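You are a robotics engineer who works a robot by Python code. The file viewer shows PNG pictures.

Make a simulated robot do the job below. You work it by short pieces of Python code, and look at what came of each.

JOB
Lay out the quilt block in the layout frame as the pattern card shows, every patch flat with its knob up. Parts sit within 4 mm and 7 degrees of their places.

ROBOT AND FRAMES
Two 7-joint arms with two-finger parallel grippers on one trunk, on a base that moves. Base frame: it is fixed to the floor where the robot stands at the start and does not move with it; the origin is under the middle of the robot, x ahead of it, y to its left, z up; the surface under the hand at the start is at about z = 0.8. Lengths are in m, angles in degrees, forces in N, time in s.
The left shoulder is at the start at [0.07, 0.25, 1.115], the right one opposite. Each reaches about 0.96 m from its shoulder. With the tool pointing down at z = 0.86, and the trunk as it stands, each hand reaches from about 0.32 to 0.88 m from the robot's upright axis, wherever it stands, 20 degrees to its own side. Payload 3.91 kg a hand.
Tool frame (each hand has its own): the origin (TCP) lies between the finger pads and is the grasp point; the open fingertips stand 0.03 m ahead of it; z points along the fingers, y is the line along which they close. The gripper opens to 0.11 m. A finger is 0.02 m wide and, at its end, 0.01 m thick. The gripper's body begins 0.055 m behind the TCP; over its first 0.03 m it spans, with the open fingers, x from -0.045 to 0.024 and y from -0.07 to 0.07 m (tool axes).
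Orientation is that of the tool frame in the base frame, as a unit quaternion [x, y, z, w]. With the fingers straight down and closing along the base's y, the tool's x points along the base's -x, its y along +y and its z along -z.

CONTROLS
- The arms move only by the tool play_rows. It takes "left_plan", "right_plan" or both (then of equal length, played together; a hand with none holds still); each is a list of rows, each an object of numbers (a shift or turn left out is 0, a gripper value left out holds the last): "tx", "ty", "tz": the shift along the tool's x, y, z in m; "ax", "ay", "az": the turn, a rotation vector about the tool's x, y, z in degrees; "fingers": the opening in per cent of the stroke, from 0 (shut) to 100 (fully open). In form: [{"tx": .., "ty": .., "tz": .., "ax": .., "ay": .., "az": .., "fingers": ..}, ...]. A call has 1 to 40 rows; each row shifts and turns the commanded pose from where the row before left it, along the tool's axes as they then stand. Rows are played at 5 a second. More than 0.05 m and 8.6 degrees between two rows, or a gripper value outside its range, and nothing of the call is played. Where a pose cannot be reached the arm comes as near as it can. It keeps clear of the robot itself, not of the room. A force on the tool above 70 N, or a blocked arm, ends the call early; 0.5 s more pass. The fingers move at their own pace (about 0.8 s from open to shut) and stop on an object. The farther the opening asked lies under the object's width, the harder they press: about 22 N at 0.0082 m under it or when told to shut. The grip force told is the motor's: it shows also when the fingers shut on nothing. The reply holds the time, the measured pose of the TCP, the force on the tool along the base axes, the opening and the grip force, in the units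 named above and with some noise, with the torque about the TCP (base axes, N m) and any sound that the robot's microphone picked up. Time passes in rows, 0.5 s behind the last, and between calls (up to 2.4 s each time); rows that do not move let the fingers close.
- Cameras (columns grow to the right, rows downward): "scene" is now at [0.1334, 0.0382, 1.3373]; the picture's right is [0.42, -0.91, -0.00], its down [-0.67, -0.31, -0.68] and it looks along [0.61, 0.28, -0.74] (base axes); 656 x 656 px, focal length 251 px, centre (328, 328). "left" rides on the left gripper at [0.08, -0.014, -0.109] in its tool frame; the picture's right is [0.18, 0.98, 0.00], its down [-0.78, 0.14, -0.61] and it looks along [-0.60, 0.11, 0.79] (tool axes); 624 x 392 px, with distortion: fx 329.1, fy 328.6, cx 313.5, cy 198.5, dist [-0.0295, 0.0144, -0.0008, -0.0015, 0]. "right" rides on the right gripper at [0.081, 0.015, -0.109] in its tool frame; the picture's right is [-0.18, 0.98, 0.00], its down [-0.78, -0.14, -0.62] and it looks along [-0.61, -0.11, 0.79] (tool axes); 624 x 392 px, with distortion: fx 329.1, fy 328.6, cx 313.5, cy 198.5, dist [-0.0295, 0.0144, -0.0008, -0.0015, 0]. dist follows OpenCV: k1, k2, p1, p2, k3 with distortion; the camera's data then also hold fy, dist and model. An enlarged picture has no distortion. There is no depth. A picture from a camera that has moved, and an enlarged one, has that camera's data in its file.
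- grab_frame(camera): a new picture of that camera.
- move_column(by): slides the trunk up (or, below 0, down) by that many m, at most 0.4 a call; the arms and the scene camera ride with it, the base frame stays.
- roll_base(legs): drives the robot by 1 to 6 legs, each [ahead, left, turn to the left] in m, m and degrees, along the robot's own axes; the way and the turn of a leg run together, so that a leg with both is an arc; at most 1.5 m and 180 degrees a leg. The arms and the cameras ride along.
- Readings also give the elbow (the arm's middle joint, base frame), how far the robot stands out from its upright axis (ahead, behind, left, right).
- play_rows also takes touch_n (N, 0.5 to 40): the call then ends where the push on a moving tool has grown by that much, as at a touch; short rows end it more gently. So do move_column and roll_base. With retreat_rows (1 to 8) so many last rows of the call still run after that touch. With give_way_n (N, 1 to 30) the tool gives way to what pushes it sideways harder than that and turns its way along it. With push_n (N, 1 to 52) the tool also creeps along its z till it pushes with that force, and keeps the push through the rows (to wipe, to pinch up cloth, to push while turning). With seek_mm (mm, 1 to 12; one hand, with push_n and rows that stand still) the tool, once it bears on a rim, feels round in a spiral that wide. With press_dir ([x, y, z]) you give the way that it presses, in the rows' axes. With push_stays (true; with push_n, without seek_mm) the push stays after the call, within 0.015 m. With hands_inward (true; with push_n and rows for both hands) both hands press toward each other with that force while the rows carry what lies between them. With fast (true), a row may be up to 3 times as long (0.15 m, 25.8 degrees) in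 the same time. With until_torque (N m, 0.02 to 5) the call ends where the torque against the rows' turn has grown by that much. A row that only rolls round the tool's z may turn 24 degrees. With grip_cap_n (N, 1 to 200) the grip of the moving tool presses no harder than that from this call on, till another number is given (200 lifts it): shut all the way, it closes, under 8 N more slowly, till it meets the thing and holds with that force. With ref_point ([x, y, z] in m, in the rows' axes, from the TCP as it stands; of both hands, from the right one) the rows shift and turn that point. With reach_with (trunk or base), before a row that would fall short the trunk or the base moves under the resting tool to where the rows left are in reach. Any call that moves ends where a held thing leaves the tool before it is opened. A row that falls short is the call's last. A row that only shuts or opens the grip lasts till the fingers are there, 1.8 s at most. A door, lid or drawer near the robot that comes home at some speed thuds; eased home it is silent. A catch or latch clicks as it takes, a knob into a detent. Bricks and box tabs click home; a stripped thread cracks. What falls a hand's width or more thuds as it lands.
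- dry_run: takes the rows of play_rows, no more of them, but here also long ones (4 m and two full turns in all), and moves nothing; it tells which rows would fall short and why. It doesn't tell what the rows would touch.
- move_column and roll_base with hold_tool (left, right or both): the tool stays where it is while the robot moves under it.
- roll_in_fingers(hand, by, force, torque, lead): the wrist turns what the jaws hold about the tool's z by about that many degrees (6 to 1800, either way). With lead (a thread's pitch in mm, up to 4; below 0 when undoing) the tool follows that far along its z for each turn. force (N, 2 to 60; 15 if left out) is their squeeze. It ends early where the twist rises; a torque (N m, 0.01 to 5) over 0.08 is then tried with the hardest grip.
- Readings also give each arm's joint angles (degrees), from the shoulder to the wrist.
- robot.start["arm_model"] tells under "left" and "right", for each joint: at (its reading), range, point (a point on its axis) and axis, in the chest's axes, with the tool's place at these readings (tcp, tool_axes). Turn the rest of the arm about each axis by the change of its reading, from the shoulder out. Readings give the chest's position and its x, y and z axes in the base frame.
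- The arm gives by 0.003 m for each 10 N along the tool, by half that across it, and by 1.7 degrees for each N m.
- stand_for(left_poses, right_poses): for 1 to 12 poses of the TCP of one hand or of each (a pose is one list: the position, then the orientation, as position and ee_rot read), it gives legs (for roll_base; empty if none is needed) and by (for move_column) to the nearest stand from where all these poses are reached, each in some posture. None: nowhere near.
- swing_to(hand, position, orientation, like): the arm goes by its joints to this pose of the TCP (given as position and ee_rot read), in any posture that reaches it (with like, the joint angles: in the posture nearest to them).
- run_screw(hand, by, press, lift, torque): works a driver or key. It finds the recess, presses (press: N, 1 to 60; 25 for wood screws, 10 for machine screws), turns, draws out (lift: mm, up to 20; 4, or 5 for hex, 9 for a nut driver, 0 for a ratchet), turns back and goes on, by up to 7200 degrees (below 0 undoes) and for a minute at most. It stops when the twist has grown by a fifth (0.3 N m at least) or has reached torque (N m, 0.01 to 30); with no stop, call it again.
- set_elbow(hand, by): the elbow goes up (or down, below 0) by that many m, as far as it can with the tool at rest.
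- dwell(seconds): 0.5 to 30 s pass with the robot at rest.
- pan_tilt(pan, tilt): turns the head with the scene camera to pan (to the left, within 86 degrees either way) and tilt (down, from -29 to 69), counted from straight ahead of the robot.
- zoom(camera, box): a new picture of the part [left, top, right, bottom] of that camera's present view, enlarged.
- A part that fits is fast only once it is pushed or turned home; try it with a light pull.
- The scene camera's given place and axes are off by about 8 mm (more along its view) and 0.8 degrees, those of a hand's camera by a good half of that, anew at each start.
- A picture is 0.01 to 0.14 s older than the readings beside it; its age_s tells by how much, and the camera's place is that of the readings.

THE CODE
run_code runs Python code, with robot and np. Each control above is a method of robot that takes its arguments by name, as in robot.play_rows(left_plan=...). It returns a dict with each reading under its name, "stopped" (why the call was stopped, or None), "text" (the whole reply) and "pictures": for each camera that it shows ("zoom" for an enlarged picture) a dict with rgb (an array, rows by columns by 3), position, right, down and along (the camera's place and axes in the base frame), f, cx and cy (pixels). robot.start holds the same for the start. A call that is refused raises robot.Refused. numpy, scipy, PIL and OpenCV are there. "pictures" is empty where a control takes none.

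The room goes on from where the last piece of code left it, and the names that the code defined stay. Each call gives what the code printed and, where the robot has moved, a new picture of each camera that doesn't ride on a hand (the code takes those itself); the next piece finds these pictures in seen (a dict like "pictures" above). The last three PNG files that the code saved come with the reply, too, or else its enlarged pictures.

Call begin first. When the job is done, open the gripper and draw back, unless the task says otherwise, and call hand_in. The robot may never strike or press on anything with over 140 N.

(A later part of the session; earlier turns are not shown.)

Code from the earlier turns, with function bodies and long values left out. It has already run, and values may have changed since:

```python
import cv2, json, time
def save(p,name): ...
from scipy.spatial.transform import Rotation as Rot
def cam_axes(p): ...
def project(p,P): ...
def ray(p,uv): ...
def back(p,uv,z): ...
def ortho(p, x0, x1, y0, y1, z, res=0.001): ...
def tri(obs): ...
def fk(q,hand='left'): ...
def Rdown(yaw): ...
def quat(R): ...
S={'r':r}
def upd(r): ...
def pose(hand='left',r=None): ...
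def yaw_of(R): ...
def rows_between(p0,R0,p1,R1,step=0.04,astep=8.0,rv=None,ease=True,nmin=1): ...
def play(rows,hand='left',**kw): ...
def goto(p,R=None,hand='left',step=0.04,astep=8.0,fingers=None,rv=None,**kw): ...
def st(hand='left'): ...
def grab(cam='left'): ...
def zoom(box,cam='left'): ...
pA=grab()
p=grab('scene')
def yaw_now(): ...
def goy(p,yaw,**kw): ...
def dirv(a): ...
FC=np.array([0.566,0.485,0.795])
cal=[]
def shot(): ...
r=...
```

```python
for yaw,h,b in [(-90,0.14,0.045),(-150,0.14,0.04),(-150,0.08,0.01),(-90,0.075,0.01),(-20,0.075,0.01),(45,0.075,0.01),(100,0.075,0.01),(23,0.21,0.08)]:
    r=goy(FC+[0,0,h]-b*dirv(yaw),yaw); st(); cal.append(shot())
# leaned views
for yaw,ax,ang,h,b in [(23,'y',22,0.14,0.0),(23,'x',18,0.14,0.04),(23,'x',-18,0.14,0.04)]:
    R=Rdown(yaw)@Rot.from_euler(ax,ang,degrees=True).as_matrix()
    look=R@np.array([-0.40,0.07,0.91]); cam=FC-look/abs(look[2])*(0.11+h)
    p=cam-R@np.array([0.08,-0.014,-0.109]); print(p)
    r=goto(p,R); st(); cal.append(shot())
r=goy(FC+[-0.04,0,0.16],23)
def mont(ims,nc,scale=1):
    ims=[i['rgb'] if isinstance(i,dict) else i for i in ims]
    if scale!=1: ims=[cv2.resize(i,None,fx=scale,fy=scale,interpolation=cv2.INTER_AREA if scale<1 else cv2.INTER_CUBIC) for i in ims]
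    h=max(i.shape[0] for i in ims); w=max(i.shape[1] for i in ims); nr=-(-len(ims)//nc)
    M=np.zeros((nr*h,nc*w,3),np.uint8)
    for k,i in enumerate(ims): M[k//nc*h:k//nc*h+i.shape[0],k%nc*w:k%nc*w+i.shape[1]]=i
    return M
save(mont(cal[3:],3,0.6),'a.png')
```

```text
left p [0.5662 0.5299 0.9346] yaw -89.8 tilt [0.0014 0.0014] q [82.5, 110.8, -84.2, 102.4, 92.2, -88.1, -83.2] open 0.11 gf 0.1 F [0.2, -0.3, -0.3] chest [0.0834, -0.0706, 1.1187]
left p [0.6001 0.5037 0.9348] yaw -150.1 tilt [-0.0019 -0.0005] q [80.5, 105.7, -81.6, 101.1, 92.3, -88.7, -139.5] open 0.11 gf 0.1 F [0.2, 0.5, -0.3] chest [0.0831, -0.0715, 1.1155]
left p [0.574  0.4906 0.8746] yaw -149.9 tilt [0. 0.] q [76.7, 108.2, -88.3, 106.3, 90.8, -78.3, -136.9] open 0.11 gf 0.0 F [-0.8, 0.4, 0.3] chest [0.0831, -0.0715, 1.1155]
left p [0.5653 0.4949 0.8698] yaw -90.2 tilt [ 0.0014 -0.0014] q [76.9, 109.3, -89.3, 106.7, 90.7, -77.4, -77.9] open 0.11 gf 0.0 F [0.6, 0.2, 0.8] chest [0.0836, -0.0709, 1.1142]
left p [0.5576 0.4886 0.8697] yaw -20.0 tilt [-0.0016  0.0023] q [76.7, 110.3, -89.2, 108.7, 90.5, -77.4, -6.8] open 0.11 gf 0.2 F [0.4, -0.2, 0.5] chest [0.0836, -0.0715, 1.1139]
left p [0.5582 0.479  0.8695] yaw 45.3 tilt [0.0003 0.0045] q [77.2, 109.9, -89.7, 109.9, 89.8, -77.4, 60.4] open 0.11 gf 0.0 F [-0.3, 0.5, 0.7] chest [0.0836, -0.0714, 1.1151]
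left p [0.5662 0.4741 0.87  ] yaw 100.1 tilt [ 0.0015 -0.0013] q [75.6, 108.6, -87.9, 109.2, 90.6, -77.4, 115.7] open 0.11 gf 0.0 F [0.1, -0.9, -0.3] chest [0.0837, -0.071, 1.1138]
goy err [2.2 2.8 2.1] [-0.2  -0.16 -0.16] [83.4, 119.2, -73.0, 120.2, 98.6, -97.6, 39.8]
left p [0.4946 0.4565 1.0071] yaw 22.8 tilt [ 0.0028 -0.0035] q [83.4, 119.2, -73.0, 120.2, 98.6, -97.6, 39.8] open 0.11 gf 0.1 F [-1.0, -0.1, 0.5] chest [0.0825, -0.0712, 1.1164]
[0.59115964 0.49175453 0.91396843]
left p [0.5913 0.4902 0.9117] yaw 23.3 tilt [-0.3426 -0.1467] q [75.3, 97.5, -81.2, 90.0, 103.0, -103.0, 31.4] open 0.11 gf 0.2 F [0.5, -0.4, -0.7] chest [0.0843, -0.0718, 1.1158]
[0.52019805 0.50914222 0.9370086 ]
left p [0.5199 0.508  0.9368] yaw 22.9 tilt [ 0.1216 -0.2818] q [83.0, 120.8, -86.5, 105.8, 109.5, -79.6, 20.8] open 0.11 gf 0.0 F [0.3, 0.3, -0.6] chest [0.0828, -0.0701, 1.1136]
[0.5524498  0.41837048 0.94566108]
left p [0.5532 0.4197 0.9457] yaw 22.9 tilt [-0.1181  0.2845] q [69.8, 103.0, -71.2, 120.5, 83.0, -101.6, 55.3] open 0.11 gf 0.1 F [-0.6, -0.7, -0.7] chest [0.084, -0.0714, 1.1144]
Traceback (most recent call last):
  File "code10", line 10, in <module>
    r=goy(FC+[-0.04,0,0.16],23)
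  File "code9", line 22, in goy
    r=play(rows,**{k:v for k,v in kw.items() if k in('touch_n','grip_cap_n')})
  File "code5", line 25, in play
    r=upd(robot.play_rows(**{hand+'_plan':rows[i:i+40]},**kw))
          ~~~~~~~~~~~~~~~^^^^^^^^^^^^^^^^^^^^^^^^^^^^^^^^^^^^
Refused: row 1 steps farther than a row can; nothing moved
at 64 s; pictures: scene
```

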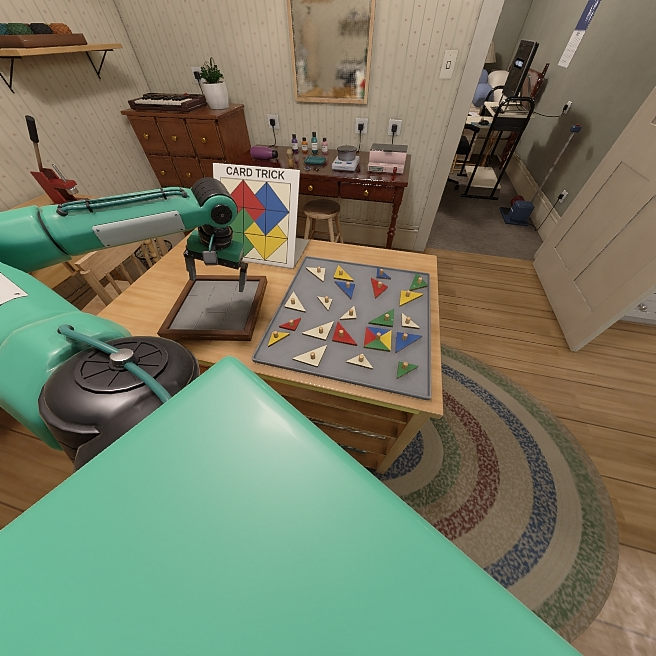

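```python
r=goto(FC+[-0.04,0,0.16],Rdown(23))
def mont(ims,nc,scale=1):
    ims=[i['rgb'] if isinstance(i,dict) else i for i in ims]
    if scale!=1: ims=[cv2.resize(i,None,fx=scale,fy=scale,interpolation=cv2.INTER_AREA if scale<1 else cv2.INTER_CUBIC) for i in ims]
    h=max(i.shape[0] for i in ims); w=max(i.shape[1] for i in ims); nr=-(-len(ims)//nc)
    M=np.zeros((nr*h,nc*w,3),np.uint8)
    for k,i in enumerate(ims): M[k//nc*h:k//nc*h+i.shape[0],k%nc*w:k%nc*w+i.shape[1]]=i
    return M
from scipy.optimize import least_squares
from scipy.ndimage import map_coordinates, gaussian_filter, gaussian_filter1d
# nominal mount from the data
Ms=[p['tR'].T@cam_axes(p).T for p in cal]; ts=[p['tR'].T@(p['position']-p['tp']) for p in cal]
Rm=Rot.from_matrix(Ms).mean().as_matrix(); tm=np.mean(ts,0); print(Rm.round(4),tm.round(5),np.std(ts,0).round(5), [np.degrees(Rot.from_matrix(Rm.T@M).magnitude()).round(2) for M in Ms])
HE=np.zeros(6) # rotvec(cam axes), shift (tool axes)
def tool_of(p):
    Rc=cam_axes(p).T; U,_,Vt=np.linalg.svd(Rc); Rc=U@Vt
    Rt=Rc@Rm.T; return np.asarray(p['position'])-Rt@tm, Rt
def corr(p,he=None):
    he=HE if he is None else he
    tp,Rt=tool_of(p); Rc=Rt@Rm@Rot.from_rotvec(he[:3]).as_matrix()
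    q=dict(p); q['position']=tp+Rt@(tm+he[3:6]); q['right'],q['down'],q['along']=Rc.T; return q
gmask=np.ones((392,624),np.uint8)
cv2.fillPoly(gmask,[np.array([(0,392),(0,380),(55,320),(50,270),(85,215),(105,215),(150,150),(172,145),(188,118),(218,120),(218,172),(186,236),(450,265),(418,195),(432,157),(457,158),(476,194),(490,197),(540,272),(624,300),(624,392)])],0)
def fpt(F,u,v,dz=0):
    # F: x,y,z,yaw(deg),cell ; u to right (0..3), v away (0..3)
    u=np.asarray(u,float);v=np.asarray(v,float)
    return np.array([F[0],F[1],F[2]+dz])+(v[...,None]-1.5)*F[4]*dirv(F[3])+(u[...,None]-1.5)*F[4]*dirv(F[3]-90)
def find_lines(p,F,w,mask=gmask):
    q=corr(p); g=gaussian_filter(p['rgb'].astype(float).mean(2),0.6); out=[]
    for li,(isu,c) in enumerate([(1,1),(1,2),(0,1),(0,2)]):
        t=np.arange(0.2,2.81,0.04); t=t[(abs(t-1)>0.09)&(abs(t-2)>0.09)]
        P=fpt(F,np.full_like(t,c),t) if isu else fpt(F,t,np.full_like(t,c))
        P2=fpt(F,np.full_like(t,c),t+.01) if isu else fpt(F,t+.01,np.full_like(t,c))
        a=project(q,P); b=project(q,P2); d=b-a; d/=np.linalg.norm(d,axis=1,keepdims=True); n=np.c_[-d[:,1],d[:,0]]
        s=np.arange(-w-3,w+3.01,0.25)
        for ai,di,ni in zip(a,d,n):
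            pts=ai+s[:,None]*ni
            if pts.min()<2 or pts[:,0].max()>g.shape[1]-3 or pts[:,1].max()>g.shape[0]-3: continue
            if mask is not None and not mask[pts[:,1].astype(int),pts[:,0].astype(int)].all(): continue
            prof=np.mean([map_coordinates(g,(pts+k*di)[:,::-1].T,order=1) for k in(-2,-1,0,1,2)],0)
            prof=gaussian_filter1d(np.log(prof+1),2)
            resp=np.minimum(prof[:-20],prof[20:])*0+ (prof[:-20]+prof[20:])/2-prof[10:-10]
            k=np.argmax(resp)
            if 0<k<len(resp)-1 and resp[k]>0.02:
                o=0.5*(resp[k-1]-resp[k+1])/(resp[k-1]-2*resp[k]+resp[k+1])
                out.append((li,*(ai+(s[10+k]+o*0.25)*ni)))
    return np.array(out).reshape(-1,3)
def line_res(q,F,L):
    P=back(q,L[:,1:],F[2]); d=P-np.array(F[:3]); v=d@dirv(F[3]); u=d@dirv(F[3]-90)
    li=L[:,0].astype(int); return np.where(li<2,u,v)-np.array([-.5,.5,-.5,.5])[li]*F[4]
F=np.array([0.566,0.485,0.795,22.5,0.072])
for w in (18,6,3):
    Ls=[find_lines(p,F,w) for p in cal]
    def res(x): return np.concatenate([line_res(corr(p,x[5:]),x[:5],L) for p,L in zip(cal,Ls)]+[x[5:8]*0.01,x[8:]*0.02])*1000
    sol=least_squares(res,np.r_[F,HE],loss='soft_l1',f_scale=0.3,x_scale=[1,1,1,100,1]+[1]*6)
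    F=sol.x[:5]; HE=sol.x[5:]; print(F.round(5),np.degrees(HE[:3]).round(3),(HE[3:]*1000).round(2),np.median(abs(sol.fun)),[len(L) for L in Ls])
for p,L in zip(cal,Ls):
    e=line_res(corr(p),F,L)*1000; print([round(float(np.median(e[L[:,0]==i])),2) if (L[:,0]==i).any() else None for i in range(4)],np.std(e).round(2))
ims=[]
for p,L in zip(cal,Ls):
    im=p['rgb'].copy()
    for l in L: cv2.circle(im,(int(round(l[1])),int(round(l[2]))),1,(255,0,0),-1)
    ims.append(im)
save(mont(ims,3,0.6),'a.png')
```

```text
[[ 1.791e-01 -7.752e-01 -6.057e-01]
 [ 9.838e-01  1.410e-01  1.104e-01]
 [-2.000e-04 -6.157e-01  7.880e-01]] [ 0.08109 -0.01552 -0.10831] [0.00178 0.00127 0.00075] [np.float64(0.12), np.float64(0.16), np.float64(0.11), np.float64(0.19), np.float64(0.11), np.float64(0.14), np.float64(0.21), np.float64(0.09), np.float64(0.13), np.float64(0.07), np.float64(0.19), np.float64(0.21), np.float64(0.13), np.float64(0.12)]
[ 0.55441  0.47267  0.81994 22.11561  0.07   ] [-0.056  0.031  1.084] [ 4.91 -7.   -4.86] 0.34232882323191605 [214, 155, 145, 56, 26, 1, 44, 125, 142, 92, 220, 143, 212, 214]
[ 0.55475  0.47279  0.8193  22.50747  0.07007] [-0.175  0.218  0.764] [ 5.06 -7.63 -4.1 ] 0.36816532489140213 [212, 212, 195, 207, 216, 184, 170, 167, 167, 185, 219, 187, 206, 214]
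[ 0.55477  0.47278  0.81932 22.53554  0.07013] [-0.198  0.215  0.738] [ 5.27 -7.63 -4.26] 0.3671166943119142 [212, 213, 195, 207, 216, 188, 176, 170, 148, 185, 219, 188, 206, 214]
[0.65, 0.41, -0.34, -0.57] 0.51
[-0.48, -0.31, -0.95, -0.93] 0.3
[0.21, 0.29, 0.03, 0.36] 0.19
[-0.46, -0.63, -0.53, -0.8] 0.21
[-0.29, -0.2, 0.6, 0.53] 0.43
[0.19, 0.19, 0.06, -0.08] 0.19
[1.21, 1.69, 0.26, 0.66] 0.56
[-0.26, -0.17, -0.27, 0.12] 0.2
[0.55, 0.69, -1.85, -1.88] 1.23
[-0.29, -0.45, 0.04, 0.05] 0.25
[-0.46, -0.53, 0.27, 0.16] 0.38
[-0.02, 0.01, 0.55, 0.55] 0.29
[0.68, 0.65, 0.12, 0.28] 0.27
[-0.15, 0.16, -0.16, -0.38] 0.21
at 65 s; pictures: scene, a.png
```

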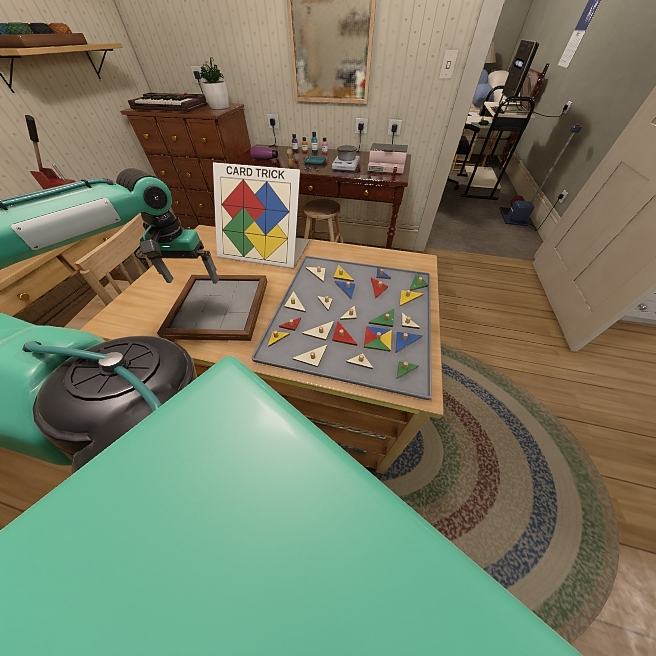

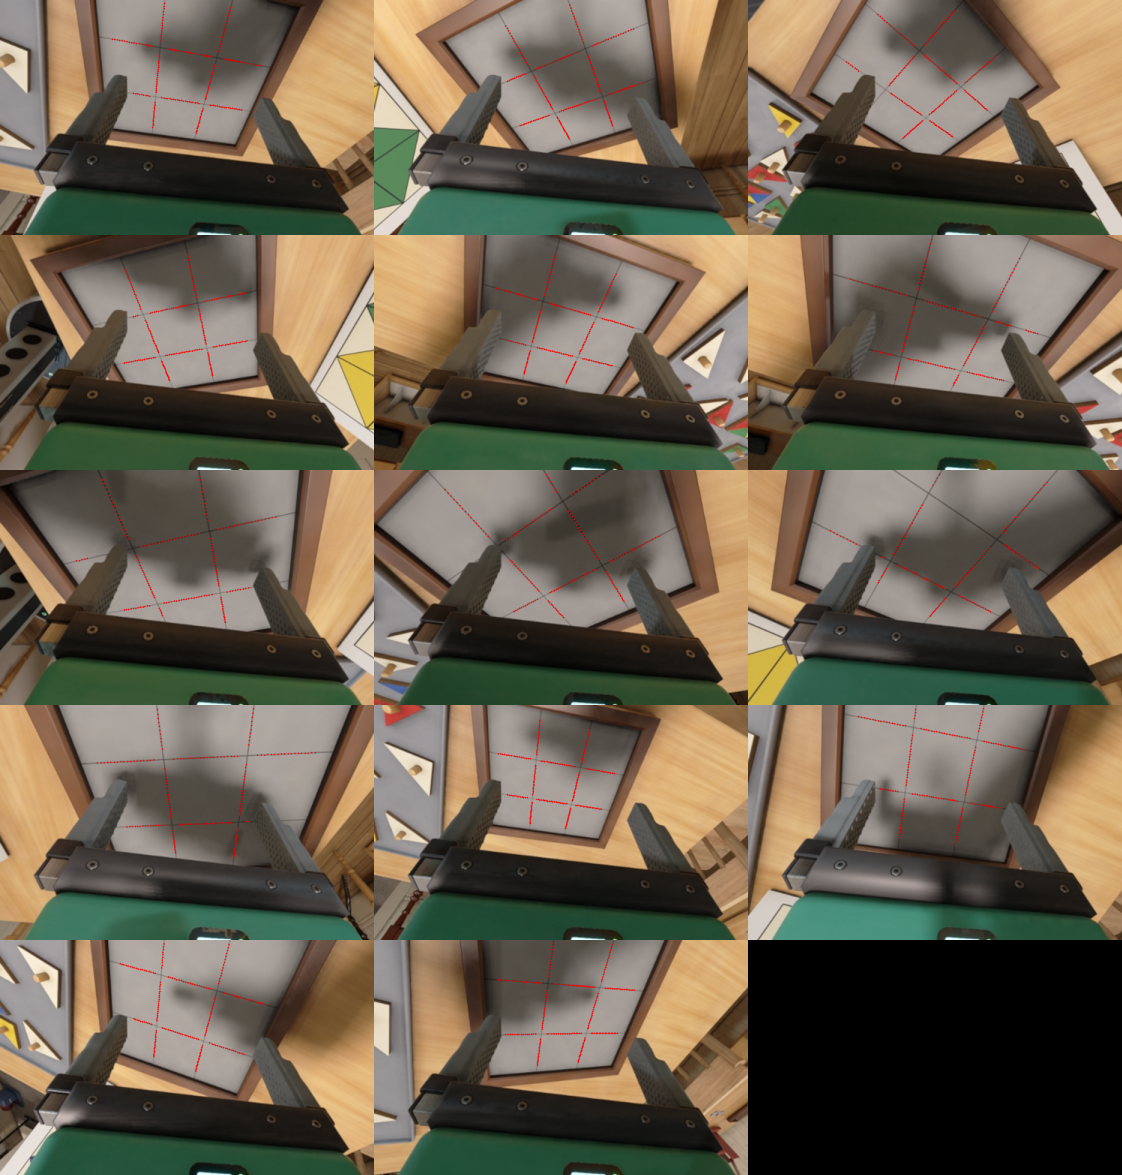

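```python
for p in cal:
    t=p['tR'].T@(p['position']-p['tp']); 
    tp,Rt=tool_of(p)
    print('%6.1f'%yaw_of(p['tR']),(t*1000).round(1),((p['position']-p['tp']-p['tR']@np.array([0.08,-0.014,-0.109]))*1000).round(1),np.degrees(Rot.from_matrix(Rt@p['tR'].T).as_rotvec()).round(2),p['age_s'])
def fitall(getpose):
    def cc(p,he):
        tp,Rt=getpose(p); Rc=Rt@Rm@Rot.from_rotvec(he[:3]).as_matrix()
        q=dict(p); q['position']=tp+Rt@(tm+he[3:6]); q['right'],q['down'],q['along']=Rc.T; return q
    def res(x): return np.concatenate([line_res(cc(p,x[5:]),x[:5],L) for p,L in zip(cal,Ls)]+[x[5:8]*0.01,x[8:]*0.02])*1000
    sol=least_squares(res,np.r_[F,HE],loss='soft_l1',f_scale=0.3,x_scale=[1,1,1,100,1]+[1]*6)
    print(sol.x[:5].round(5),np.degrees(sol.x[5:8]).round(3),((tm+sol.x[8:])*1000).round(2),np.median(abs(sol.fun)),np.std(sol.fun))
    return sol.x
fitall(tool_of); fitall(lambda p:(p['tp'],p['tR'])); fitall(lambda p:(p['tp'],tool_of(p)[1]))
```

```text
23.1 [  81.6  -16.1 -107.1] [-0.6 -2.6 -1.9] [ 0.05  0.01 -0.11] 0.036
  79.6 [  82.   -13.6 -108.6] [-0.8 -1.9 -0.4] [-0.1  -0.07  0.11] 0.043
 -34.7 [  80.6  -17.5 -108.3] [-2.5 -2.5 -0.7] [ 0.11 -0.02 -0.03] 0.037
 -89.8 [  78.6  -16.5 -107.5] [-2.5 -1.4 -1.5] [-0.11  0.09  0.13] 0.044
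-150.0 [  79.2  -14.9 -108.2] [-1.2  0.4 -0.8] [ 0.05 -0.1  -0.02] 0.035
-149.9 [  78.6  -13.  -108.5] [-0.8 -1.6 -0.5] [ 0.   -0.01 -0.14] 0.021
 -90.3 [  78.5  -14.7 -109.8] [-0.7 -1.5  0.8] [ 0.19 -0.09  0.03] 0.028
 -20.1 [  81.9  -15.8 -109.4] [-2.4 -1.1  0.4] [ 0.07 -0.05  0.01] 0.02
  45.2 [  84.7  -15.  -108.6] [-2.6 -4.  -0.4] [-0.1  -0.08 -0.01] 0.044
 100.0 [  81.7  -14.4 -108.5] [ 0.7 -1.6 -0.5] [-0.04  0.05 -0.02] 0.034
  22.8 [  82.9  -16.5 -107.4] [-1.7 -3.4 -1.6] [ 0.05 -0.17  0.06] 0.042
  23.3 [  80.6  -16.7 -107.3] [ 0.  -3.  -1.3] [ 0.17 -0.11 -0.04] 0.031
  22.9 [  82.4  -15.5 -108.2] [-1.5 -2.5 -0.3] [-0.07 -0.07 -0.08] 0.02
  22.9 [  82.1  -17.1 -108.8] [-0.9 -3.4 -1.2] [-0.09 -0.04  0.08] 0.025
[ 0.55477  0.47278  0.81932 22.53554  0.07013] [-0.198  0.215  0.738] [  86.36  -23.15 -112.57] 0.36711667669962755 0.5906103305788982
[ 0.55566  0.47426  0.8225  22.57049  0.07001] [-0.078 -0.235  0.511] [  85.69  -20.56 -115.64] 0.276173198168507 0.4209177285996759
[ 0.55566  0.47429  0.82242 22.37968  0.07033] [-0.101 -0.279  0.723] [  86.25  -20.54 -116.51] 0.311741923861443 0.44410765475549374
at 65 s; pictures: none, as the robot has not moved
```

```python
x=fitall(lambda p:(p['tp'],p['tR'])); F=x[:5]; HE=x[5:]
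def corr(p,he=None):
    he=HE if he is None else he
    tp,Rt=p['tp'],p['tR']; Rc=Rt@Rm@Rot.from_rotvec(he[:3]).as_matrix()
    q=dict(p); q['position']=tp+Rt@(tm+he[3:6]); q['right'],q['down'],q['along']=Rc.T; return q
def tag(p):
    r=S['r']; p['tp'],p['tR']=pose(); p['q']=r['left_joint angles']; p['open']=r['left_opening']; return p
def zshot(box): return tag(zoom(box))
r=goy(FC+[0,0,0.21]-0.08*dirv(23),23); p=shot(); 
za=zshot([150,0,330,112]); zb=zshot([330,0,510,112]); zc=zshot([190,100,430,250])
save(mont([p,za,zb,zc],2),'a.png')
sv=[]
for pos,yaw in [([0.52,0.22,0.99],10),([0.55,0.03,0.99],10),([0.70,0.22,0.99],10),([0.74,0.05,0.99],10)]:
    r=goy(pos,yaw); st(); sv.append(shot())
save(mont(sv,2),'b.png')
```

```text
[ 0.55566  0.47426  0.8225  22.57049  0.07001] [-0.078 -0.235  0.511] [  85.69  -20.56 -115.64] 0.276173198168507 0.4209177285996759
left p [0.5207 0.219  0.9898] yaw 10.2 tilt [ 0.0002 -0.002 ] q [74.5, 90.4, -60.8, 137.2, 100.1, -99.0, 72.8] open 0.11 gf 0.1 F [0.0, -0.8, 1.1] chest [0.0837, -0.0711, 1.1124]
left p [0.5487 0.0313 0.9914] yaw 9.9 tilt [-0.0042  0.0016] q [83.0, 54.2, -69.4, 130.5, 96.6, -104.0, 101.0] open 0.11 gf 0.0 F [0.3, -1.0, 0.4] chest [0.0839, -0.0728, 1.1133]
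left p [0.6981 0.2204 0.9885] yaw 10.2 tilt [0.0016 0.0042] q [82.4, 72.5, -69.9, 106.9, 91.1, -102.9, 59.3] open 0.11 gf 0.0 F [0.0, 0.8, 0.5] chest [0.085, -0.0719, 1.1085]
left p [0.7402 0.0484 0.9911] yaw 9.9 tilt [ 0.0023 -0.0038] q [85.2, 48.9, -72.0, 97.8, 88.4, -104.2, 72.8] open 0.11 gf 0.0 F [0.7, -0.4, 0.1] chest [0.086, -0.072, 1.1087]
at 79 s; pictures: scene, a.png, b.png
```

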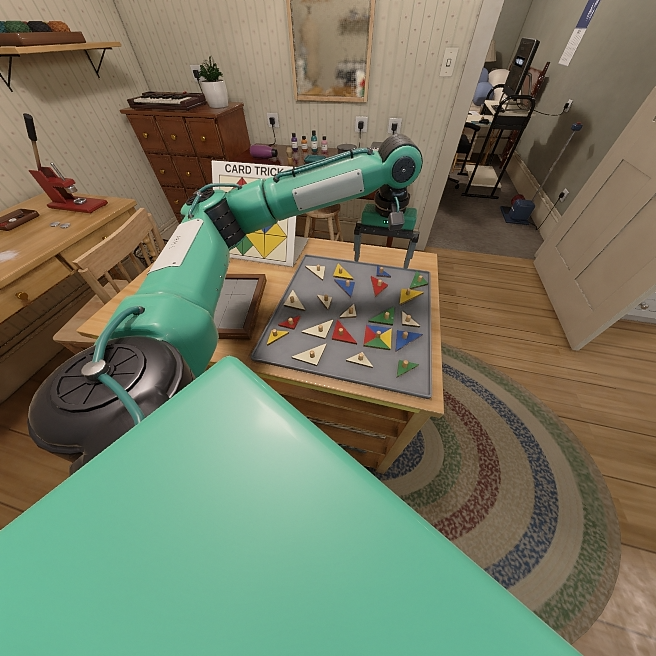

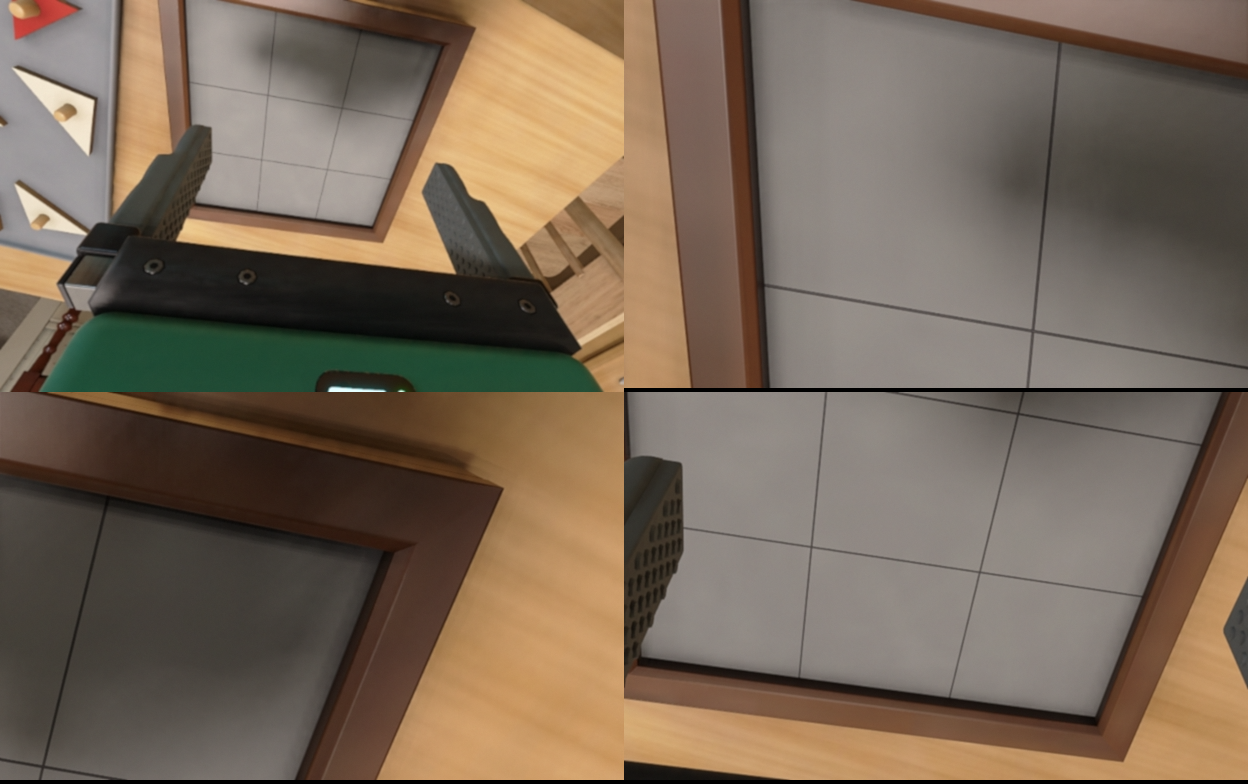

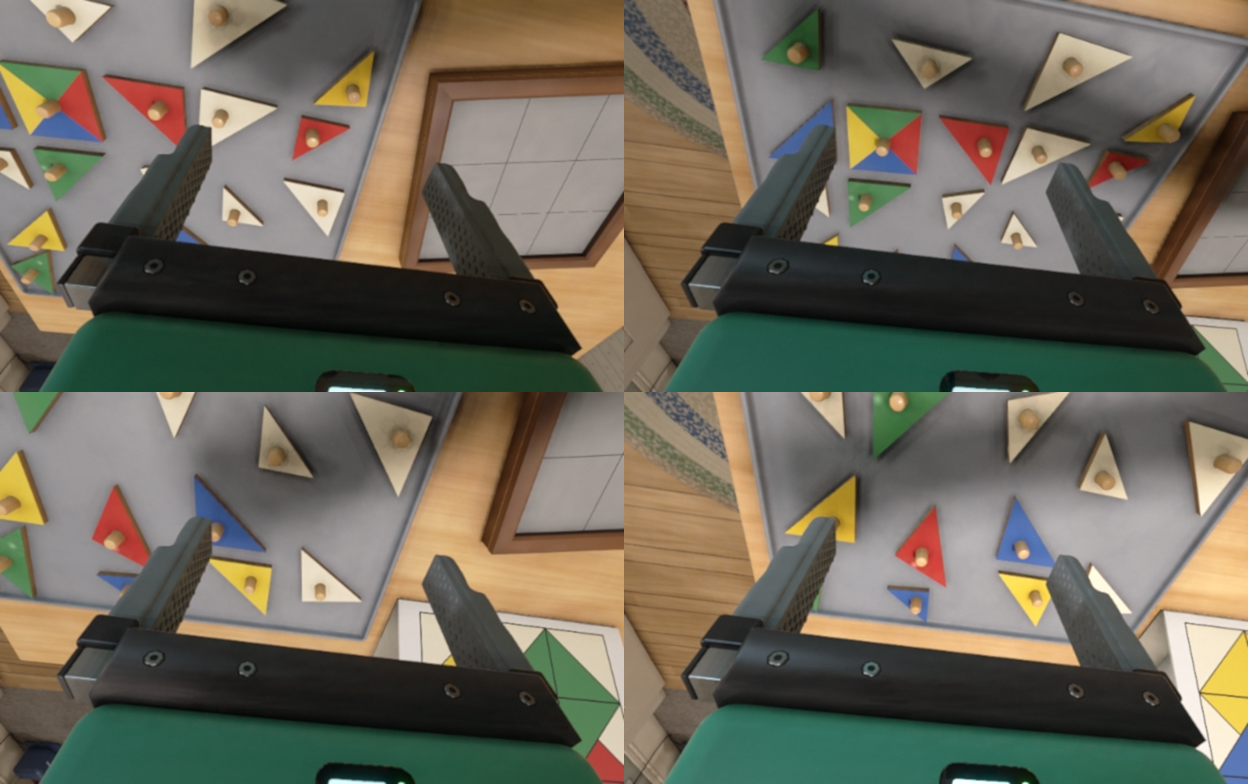

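```python
c0,c1=corr(sv[0]),corr(sv[1])
for a,b in [((84,71),(294,112)),((100,140),(293,174)),((26,133),(226,172)),((104,75),(316,117)),((194,67),(401,110)),((47,109),(258,147))]:
    print(tri([(c0,a),(c1,b)]).round(4))
sq=tri([(c0,(47,109)),(c1,(258,147))]); 
def zat(P,w=160):
    p=tag(dict(cal[0])); uv=project(corr(p),np.asarray(P,float)); h=w*392/624
    l=np.clip(uv[0]-w/2,0,624-w); t=np.clip(uv[1]-h/2,0,392-h)
    return zshot([l,t,l+w,t+h])
mv=[]
for yaw in (10,-70,-150,65):
    r=goy(np.array([sq[0],sq[1],0.92])-0.02*dirv(yaw),yaw); r=upd(robot.dwell(seconds=0.5)); st(); mv.append(zat([sq[0],sq[1],0.812],230))
save(mont(mv,2),'a.png')
```

```text
[0.5941 0.0231 0.8075]
[0.6529 0.0413 0.8217]
[ 0.6698 -0.0246  0.8238]
[0.5884 0.0435 0.8151]
[0.5555 0.1164 0.8139]
[ 6.321e-01 -5.000e-04  8.259e-01]
left p [ 0.6127 -0.0027  0.9178] yaw 10.1 tilt [0.0016 0.0042] q [77.2, 48.5, -75.2, 119.1, 84.8, -98.7, 94.1] open 0.11 gf 0.1 F [-0.7, 0.2, 0.3] chest [0.0848, -0.0735, 1.1154]
left p [0.6256 0.0187 0.9218] yaw -70.0 tilt [ 0.0005 -0.0028] q [77.4, 51.7, -75.3, 118.3, 85.2, -97.5, 10.1] open 0.11 gf 0.1 F [0.0, 0.1, -0.3] chest [0.0845, -0.0732, 1.1171]
left p [0.6501 0.01   0.9197] yaw -150.0 tilt [-0.0005  0.0019] q [81.0, 49.9, -78.8, 113.7, 86.3, -96.2, -72.1] open 0.11 gf 0.0 F [-0.3, -0.5, 0.0] chest [0.0841, -0.0725, 1.1116]
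left p [ 0.6229 -0.0189  0.9204] yaw 64.8 tilt [-0.0011  0.0017] q [75.2, 45.5, -72.9, 116.4, 83.3, -100.3, 148.4] open 0.11 gf 0.1 F [0.8, -0.1, 0.3] chest [0.084, -0.073, 1.1191]
at 96 s; pictures: scene, a.png
```

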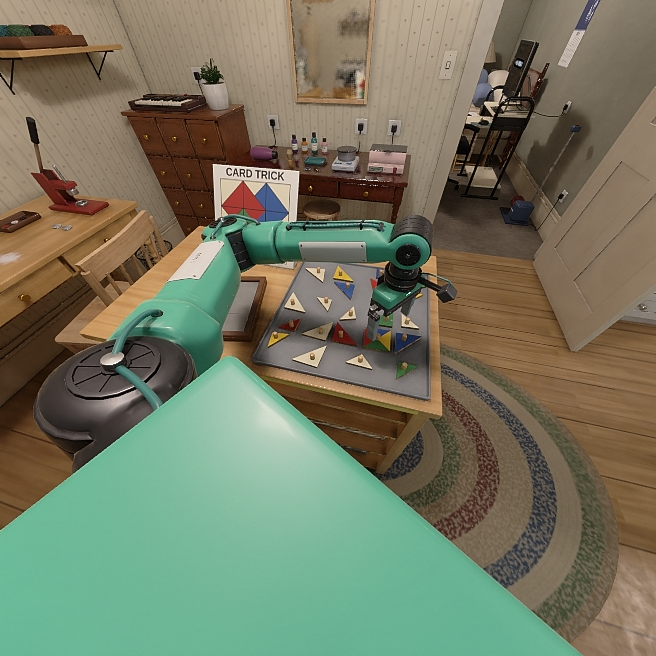

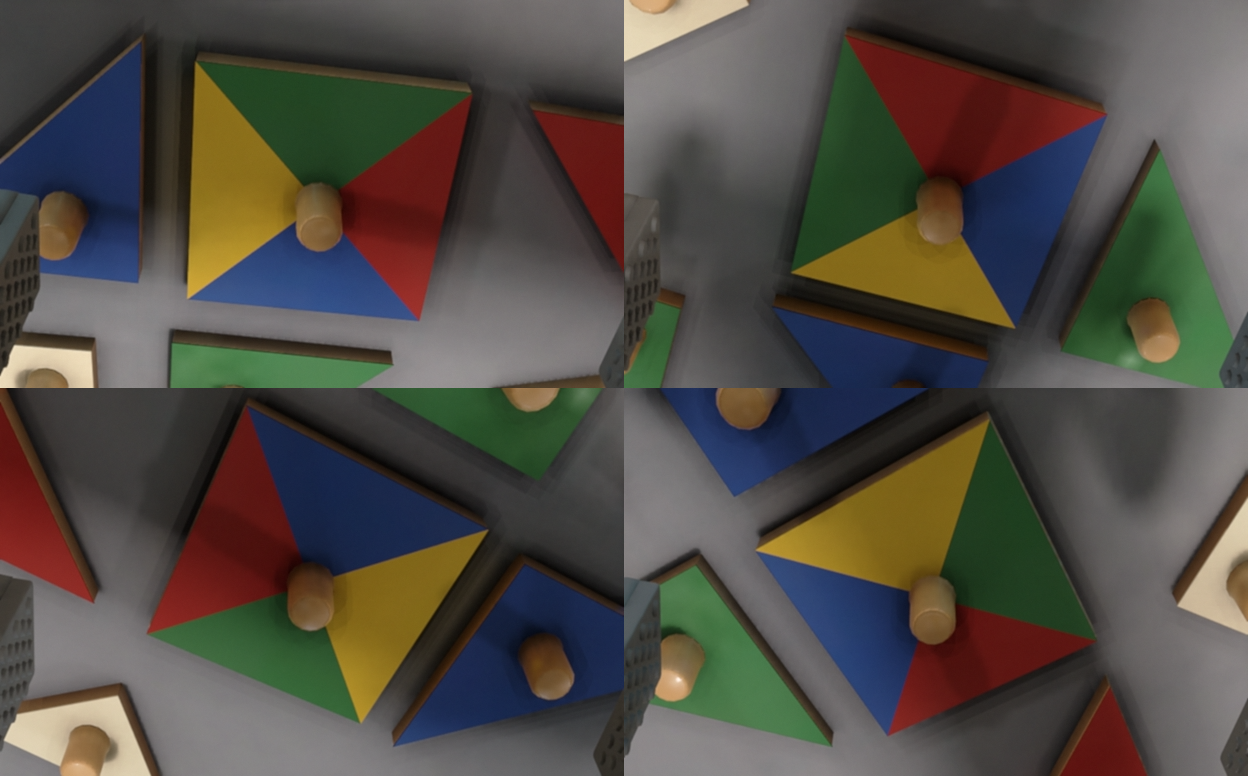

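```python
obs={'YG':[(195,61),(167,273),(361,335),(365,29)],'GR':[(471,96),(222,36),(148,245),(473,252)],'RB':[(419,321),(482,115),(247,17),(264,348)],'BY':[(187,299),(391,328),(488,143),(132,162)],'K':[(319,232),(316,224),(311,223),(309,236)]}
Pq={}
for k,o in obs.items():
    P=tri([(corr(p),uv) for p,uv in zip(mv,o)]); Pq[k]=P; print(k,P.round(4),[(project(corr(p),P)-uv).round(1) for p,uv in zip(mv,o)])
ks=['YG','GR','RB','BY']
print([np.linalg.norm(Pq[ks[i]]-Pq[ks[(i+1)%4]]).round(4) for i in range(4)], mv[0]['f'])
for i,p in enumerate(mv):
    Q=back(corr(p),[obs[k][i] for k in ks],np.mean([Pq[k][2] for k in ks])); print([np.linalg.norm(Q[j]-Q[(j+1)%4]).round(4) for j in range(4)],Q.mean(0).round(4))
z1=zat([sq[0],sq[1],0.82],104); save(z1,'a.png')
r=goy(np.array([sq[0]-0.08,sq[1],0.91]),0); r=upd(robot.dwell(seconds=0.5)); z2=zat([sq[0]+0.02,sq[1],0.815],130); save(z2,'b.png')
z3=zoom([355,305,425,375],'scene'); save(z3,'c.png')
```

```text
YG [ 0.6072 -0.0407  0.8152] [array([-3.5,  1.2]), array([ 1.4, -0.9]), array([-1.5,  0.1]), array([ 1.8, -0.3])]
GR [0.5916 0.0269 0.8157] [array([-2.1,  0. ]), array([1.6, 0.5]), array([-2.5,  0.4]), array([ 0.4, -0.6])]
RB [0.6586 0.0428 0.8156] [array([-2. ,  1.7]), array([ 2. , -0.7]), array([-2.4,  1. ]), array([ 1.1, -1.8])]
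BY [ 0.6743 -0.0246  0.816 ] [array([-2.2,  1.9]), array([0.9, 0.2]), array([-2.5, -0.7]), array([ 1.8, -1.6])]
K [0.6328 0.0012 0.8312] [array([-2.1,  1.4]), array([1.4, 0.4]), array([-2.4, -0.3]), array([ 1.6, -1.4])]
[np.float64(0.0693), np.float64(0.0688), np.float64(0.0691), np.float64(0.069)] 875.9
[np.float64(0.069), np.float64(0.0682), np.float64(0.069), np.float64(0.069)] [0.6324 0.0016 0.8156]
[np.float64(0.0695), np.float64(0.0688), np.float64(0.069), np.float64(0.0691)] [6.326e-01 8.000e-04 8.156e-01]
[np.float64(0.069), np.float64(0.0689), np.float64(0.0695), np.float64(0.0686)] [6.334e-01 7.000e-04 8.156e-01]
[np.float64(0.0698), np.float64(0.0693), np.float64(0.0693), np.float64(0.0694)] [0.6334 0.0013 0.8156]
at 99 s; pictures: scene, a.png, b.png, c.png
```

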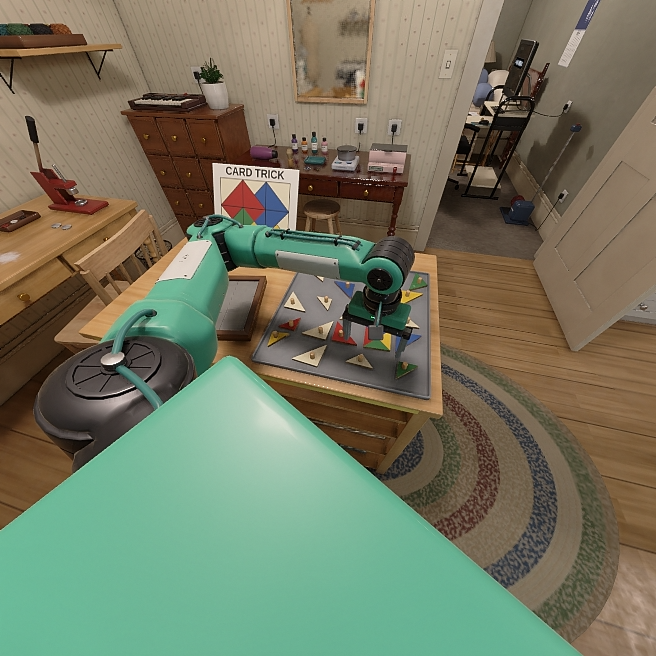

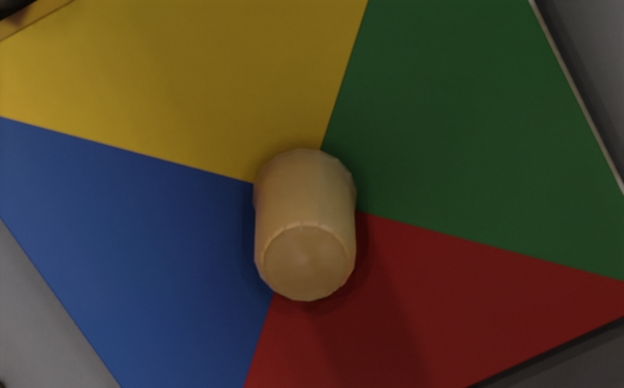

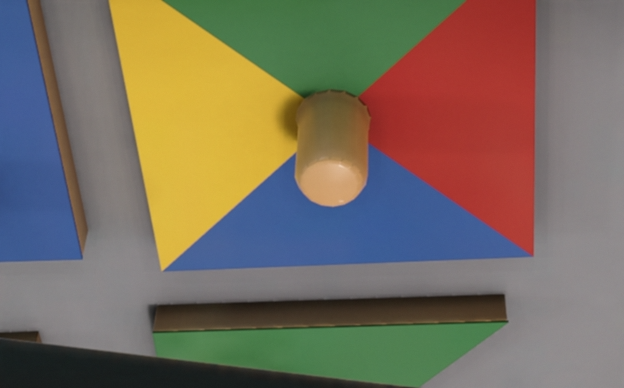

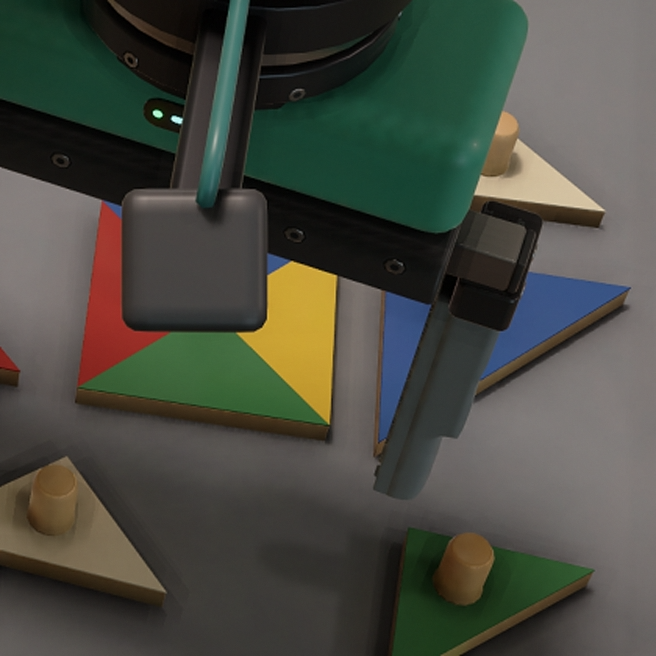

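```python
r=goy([0.55,0.1,0.95],10)
r=goy(np.r_[F[:2],0.885],F[3],fingers=0); st()
def shift(d,dyaw=0,hold=1,**kw):
    p,R=pose(); dt=R.T@np.asarray(d,float); a=R.T@np.array([0,0,dyaw])
    return play([dict(tx=float(dt[0]),ty=float(dt[1]),tz=float(dt[2]),ax=float(a[0]),ay=float(a[1]),az=float(a[2]))]+[{}]*hold,**kw)
def show():
    p,R=pose(); print((p*1000).round(1),'yaw %.2f'%yaw_of(R),np.degrees(R[:2,2]).round(2),S['r']['left_joint angles'],S['r']['chest position'])
for i in range(3): upd(robot.dwell(seconds=0.5)); show()
print('zero rows')
for i in range(2): shift([0,0,0]); show()
for d in [(0.0005,0,0)]*3+[(-0.0005,0,0)]*3+[(0,0.0005,0)]*3+[(0,-0.0005,0)]*3:
    shift(d); print(d,end=' '); show()
p=shot(); z=zshot([230,90,400,200]); save(mont([p,z],2),'a.png')
zs=zoom([245,240,445,440],'scene'); save(zs,'b.png')
```

```text
left p [0.554  0.4725 0.8858] yaw 22.5 tilt [0.0016 0.0024] q [67.0, 111.2, -80.3, 111.5, 93.2, -75.8, 38.0] open 0.0 gf 17.1 F [0.1, -0.6, 0.9] chest [0.0832, -0.0705, 1.1123]
[554.  472.5 885.8] yaw 22.48 [0.09 0.13] [66.9, 111.2, -80.3, 111.5, 93.2, -75.8, 38.0] [0.0833, -0.0705, 1.1123]
[554.  472.6 885.8] yaw 22.48 [0.09 0.13] [67.0, 111.2, -80.3, 111.5, 93.2, -75.8, 38.0] [0.0833, -0.0705, 1.1123]
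[554.  472.6 885.8] yaw 22.48 [0.09 0.13] [67.0, 111.2, -80.3, 111.5, 93.2, -75.8, 38.0] [0.0833, -0.0705, 1.1123]
zero rows
[554.  472.6 885.8] yaw 22.48 [0.09 0.13] [67.0, 111.2, -80.3, 111.5, 93.2, -75.8, 38.0] [0.0833, -0.0705, 1.1123]
[554.  472.6 885.8] yaw 22.48 [0.09 0.13] [67.0, 111.2, -80.3, 111.5, 93.2, -75.8, 38.0] [0.0833, -0.0705, 1.1123]
(0.0005, 0, 0) [555.3 472.8 885.6] yaw 22.48 [0.09 0.13] [66.9, 111.1, -80.3, 111.3, 93.2, -75.8, 37.9] [0.0833, -0.0705, 1.1123]
(0.0005, 0, 0) [554.8 473.2 885.6] yaw 22.48 [0.09 0.13] [66.9, 111.1, -80.1, 111.3, 93.3, -75.9, 38.0] [0.0833, -0.0706, 1.1123]
(0.0005, 0, 0) [556.5 472.9 885.4] yaw 22.48 [0.09 0.13] [66.9, 110.9, -80.1, 111.1, 93.3, -76.0, 37.9] [0.0833, -0.0705, 1.1123]
(-0.0005, 0, 0) [554.4 473.5 885.7] yaw 22.48 [0.09 0.13] [66.9, 111.1, -80.2, 111.2, 93.3, -75.9, 37.8] [0.0833, -0.0705, 1.1123]
(-0.0005, 0, 0) [554.4 473.4 885.7] yaw 22.48 [0.09 0.13] [66.9, 111.1, -80.2, 111.2, 93.3, -75.9, 37.8] [0.0833, -0.0705, 1.1123]
(-0.0005, 0, 0) [554.9 472.4 886. ] yaw 22.48 [0.09 0.13] [66.9, 111.2, -80.2, 111.4, 93.3, -75.8, 37.9] [0.0832, -0.0706, 1.1123]
(0, 0.0005, 0) [553.6 473.9 886.4] yaw 22.48 [0.09 0.13] [66.9, 111.3, -80.3, 111.3, 93.3, -75.7, 37.8] [0.0832, -0.0705, 1.1123]
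(0, 0.0005, 0) [554.6 476.1 886.1] yaw 22.48 [0.09 0.13] [66.9, 111.3, -80.3, 111.1, 93.4, -75.7, 37.5] [0.0833, -0.0705, 1.1123]
(0, 0.0005, 0) [554.6 476.  886. ] yaw 22.48 [0.09 0.13] [66.9, 111.3, -80.3, 111.1, 93.4, -75.7, 37.6] [0.0833, -0.0705, 1.1123]
(0, -0.0005, 0) [554.  474.3 884.3] yaw 22.48 [0.09 0.13] [66.8, 111.4, -80.3, 111.3, 93.3, -75.7, 37.6] [0.0833, -0.0705, 1.1123]
(0, -0.0005, 0) [554.1 473.2 885.2] yaw 22.48 [0.09 0.13] [66.8, 111.3, -80.2, 111.3, 93.3, -75.7, 37.8] [0.0833, -0.0705, 1.1123]
(0, -0.0005, 0) [554.1 473.2 885.2] yaw 22.48 [0.09 0.13] [66.8, 111.3, -80.2, 111.3, 93.3, -75.7, 37.8] [0.0833, -0.0705, 1.1123]
at 114 s; pictures: scene, a.png, b.png
```

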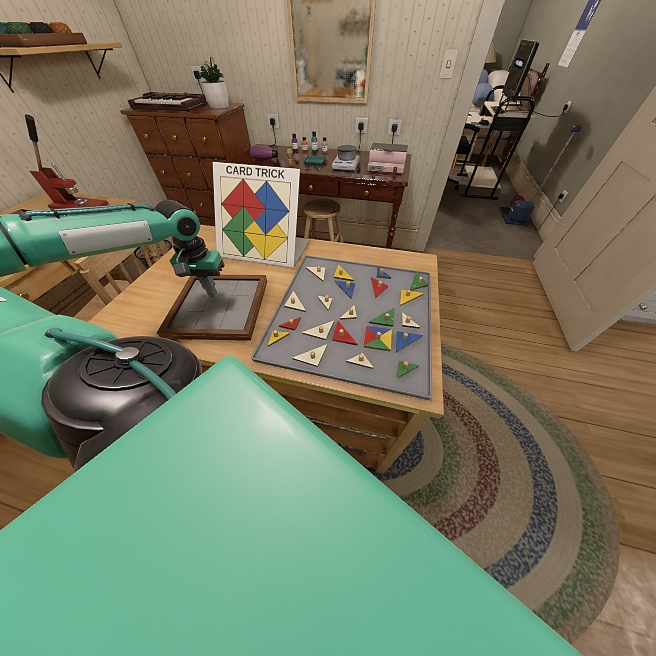

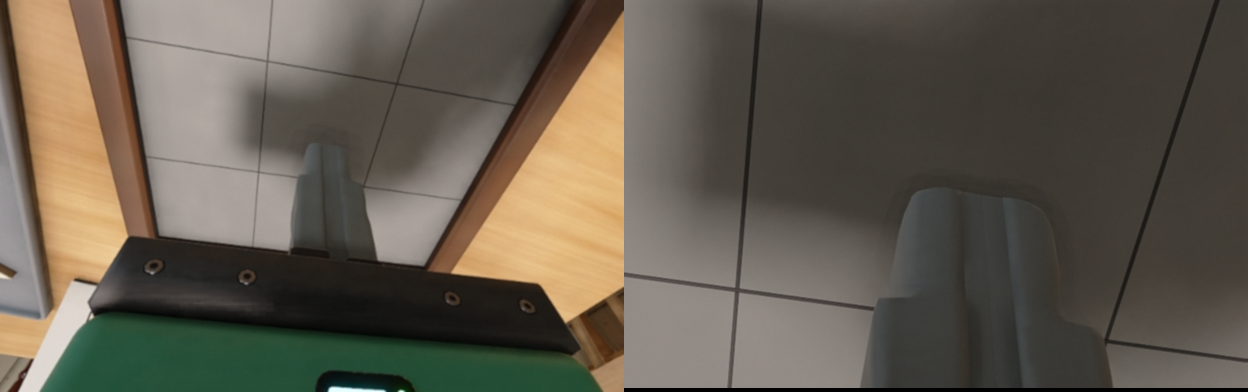

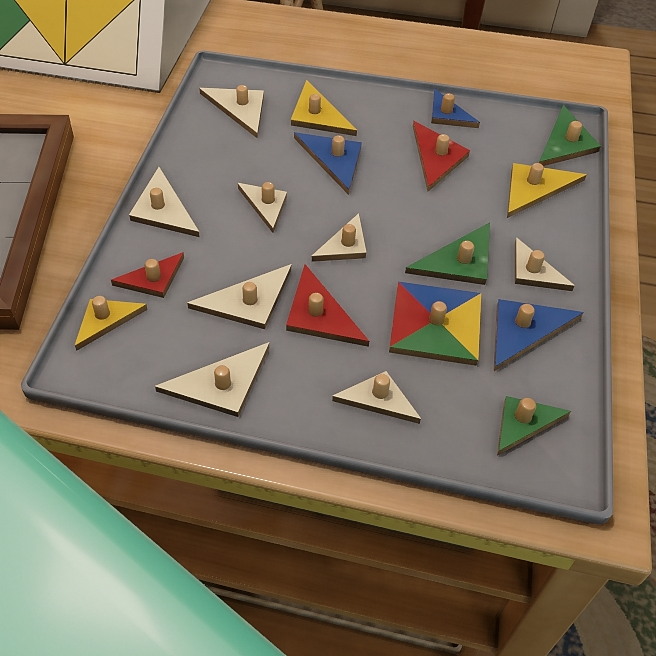

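```python
def moved(p,dx):
    """copy of picture with tool pose perturbed: dx = shift(3), rotvec(3) about TCP in base axes"""
    q=dict(p); q['tp']=p['tp']+dx[:3]; q['tR']=Rot.from_rotvec(dx[3:6]).as_matrix()@p['tR']; return q
cmask=np.ones((392,624),np.uint8)
cv2.fillPoly(cmask,[np.array([(0,392),(0,380),(120,228),(283,240),(288,170),(300,135),(352,138),(370,180),(382,255),(560,275),(624,300),(624,392)])],0)
def pnp_grid(p,mask,ws=(6,3)):
    dx=np.zeros(6)
    for w in ws:
        L=find_lines(moved(p,dx),F,w,mask)
        s=least_squares(lambda d:np.r_[line_res(corr(moved(p,d)),F,L)*1000/0.1,d[3:5]/0.002*3],dx,loss='soft_l1',x_scale=0.001); dx=s.x
    return moved(p,dx),np.std(s.fun)*0.1
cmd=np.zeros(3); log=[]
for d in [(0,0,0)]*2+[(0.0005,0,0)]*3+[(-0.0005,0,0)]*3+[(0,0.0005,0)]*3+[(0,-0.0005,0)]*3+[(0,0,-0.002)]*2+[(0,0,0.002)]*2:
    shift(d); cmd+=d; p=tag(grab()); q,e=pnp_grid(p,cmask)
    log.append((cmd.copy(),p['tp'],tool_of(p)[0],q['tp'],yaw_of(q['tR'])))
    print((cmd*1000).round(1),'read',((p['tp']-log[0][1])*1000).round(1),'camgiven',((log[-1][2]-log[0][2])*1000).round(1),'vis',((q['tp']-log[0][3])*1000).round(2),'yaw %.2f'%yaw_of(q['tR']),np.degrees(q['tR'][:2,2]).round(2),round(e,2))
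print(log[0])
```

```text
[0. 0. 0.] read [0. 0. 0.] camgiven [0. 0. 0.] vis [0. 0. 0.] yaw 22.47 [0.16 0.13] 0.05
[0. 0. 0.] read [0. 0. 0.] camgiven [-0. -0. -0.] vis [-0.01 -0.   -0.  ] yaw 22.46 [0.16 0.13] 0.05
[0.5 0.  0. ] read [ 0.2 -0.8 -1. ] camgiven [ 1.6 -0.8  0.7] vis [ 0.55 -1.04 -0.14] yaw 22.48 [0.17 0.13] 0.05
[1. 0. 0.] read [1.6 1.1 1. ] camgiven [ 2.9 -0.5  0.3] vis [1.13 0.27 0.79] yaw 22.45 [0.18 0.14] 0.05
[1.5 0.  0. ] read [1.6 1.  1. ] camgiven [ 3.  -0.6  0.3] vis [1.18 0.18 0.77] yaw 22.46 [0.19 0.14] 0.05
[1. 0. 0.] read [1.6 1.  0.9] camgiven [ 3.  -0.6  0.3] vis [1.18 0.16 0.74] yaw 22.46 [0.18 0.14] 0.05
[0.5 0.  0. ] read [1.2 0.5 1.6] camgiven [ 1.1 -0.3  1.6] vis [ 0.44 -0.34  0.66] yaw 22.47 [0.17 0.14] 0.05
[0. 0. 0.] read [1.2 0.5 1.5] camgiven [ 1.  -0.3  1.5] vis [ 0.34 -0.3   0.62] yaw 22.46 [0.17 0.14] 0.05
[0.  0.5 0. ] read [0.3 1.5 0.4] camgiven [1.2 0.5 0.7] vis [0.12 0.49 0.62] yaw 22.45 [0.16 0.14] 0.05
[0. 1. 0.] read [0.3 1.6 0.3] camgiven [1.2 0.6 0.6] vis [0.04 0.56 0.57] yaw 22.47 [0.14 0.14] 0.05
[0.  1.5 0. ] read [ 0.2  1.4 -0.3] camgiven [0.2 2.4 0.2] vis [-0.35  1.45  0.45] yaw 22.46 [0.16 0.14] 0.05
[0. 1. 0.] read [ 0.2  1.4 -0.3] camgiven [0.2 2.4 0.2] vis [-0.35  1.45  0.44] yaw 22.47 [0.16 0.14] 0.05
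[0.  0.5 0. ] read [0.5 0.9 0.3] camgiven [1.9 0.8 0.7] vis [0.27 0.38 0.34] yaw 22.47 [0.15 0.14] 0.05
[0. 0. 0.] read [0.4 0.9 0.3] camgiven [1.8 0.9 0.7] vis [0.19 0.42 0.32] yaw 22.46 [0.15 0.13] 0.05
[ 0.  0. -2.] read [ 1.2  1.7 -1.1] camgiven [ 1.8 -1.  -2.3] vis [ 0.29  0.37 -1.87] yaw 22.47 [0.17 0.12] 0.05
[ 0.  0. -4.] read [-0.6  1.  -3.9] camgiven [ 2.5  0.2 -3.9] vis [ 0.1  -0.13 -3.59] yaw 22.47 [0.17 0.13] 0.05
[ 0.  0. -2.] read [ 0.2  1.3 -1.4] camgiven [ 0.8 -0.9 -2. ] vis [-0.33 -0.3  -1.51] yaw 22.47 [0.21 0.12] 0.05
[0. 0. 0.] read [-0.2  0.9  0.1] camgiven [ 1.1 -0.7  0.7] vis [-0.05 -0.56  0.41] yaw 22.46 [0.19 0.13] 0.05
(array([0., 0., 0.]), array([0.554 , 0.4733, 0.8853]), array([0.55222405, 0.47348236, 0.88521162]), array([0.55420573, 0.47414348, 0.88511716]), np.float64(22.46653153496472))
at 123 s; pictures: scene
```

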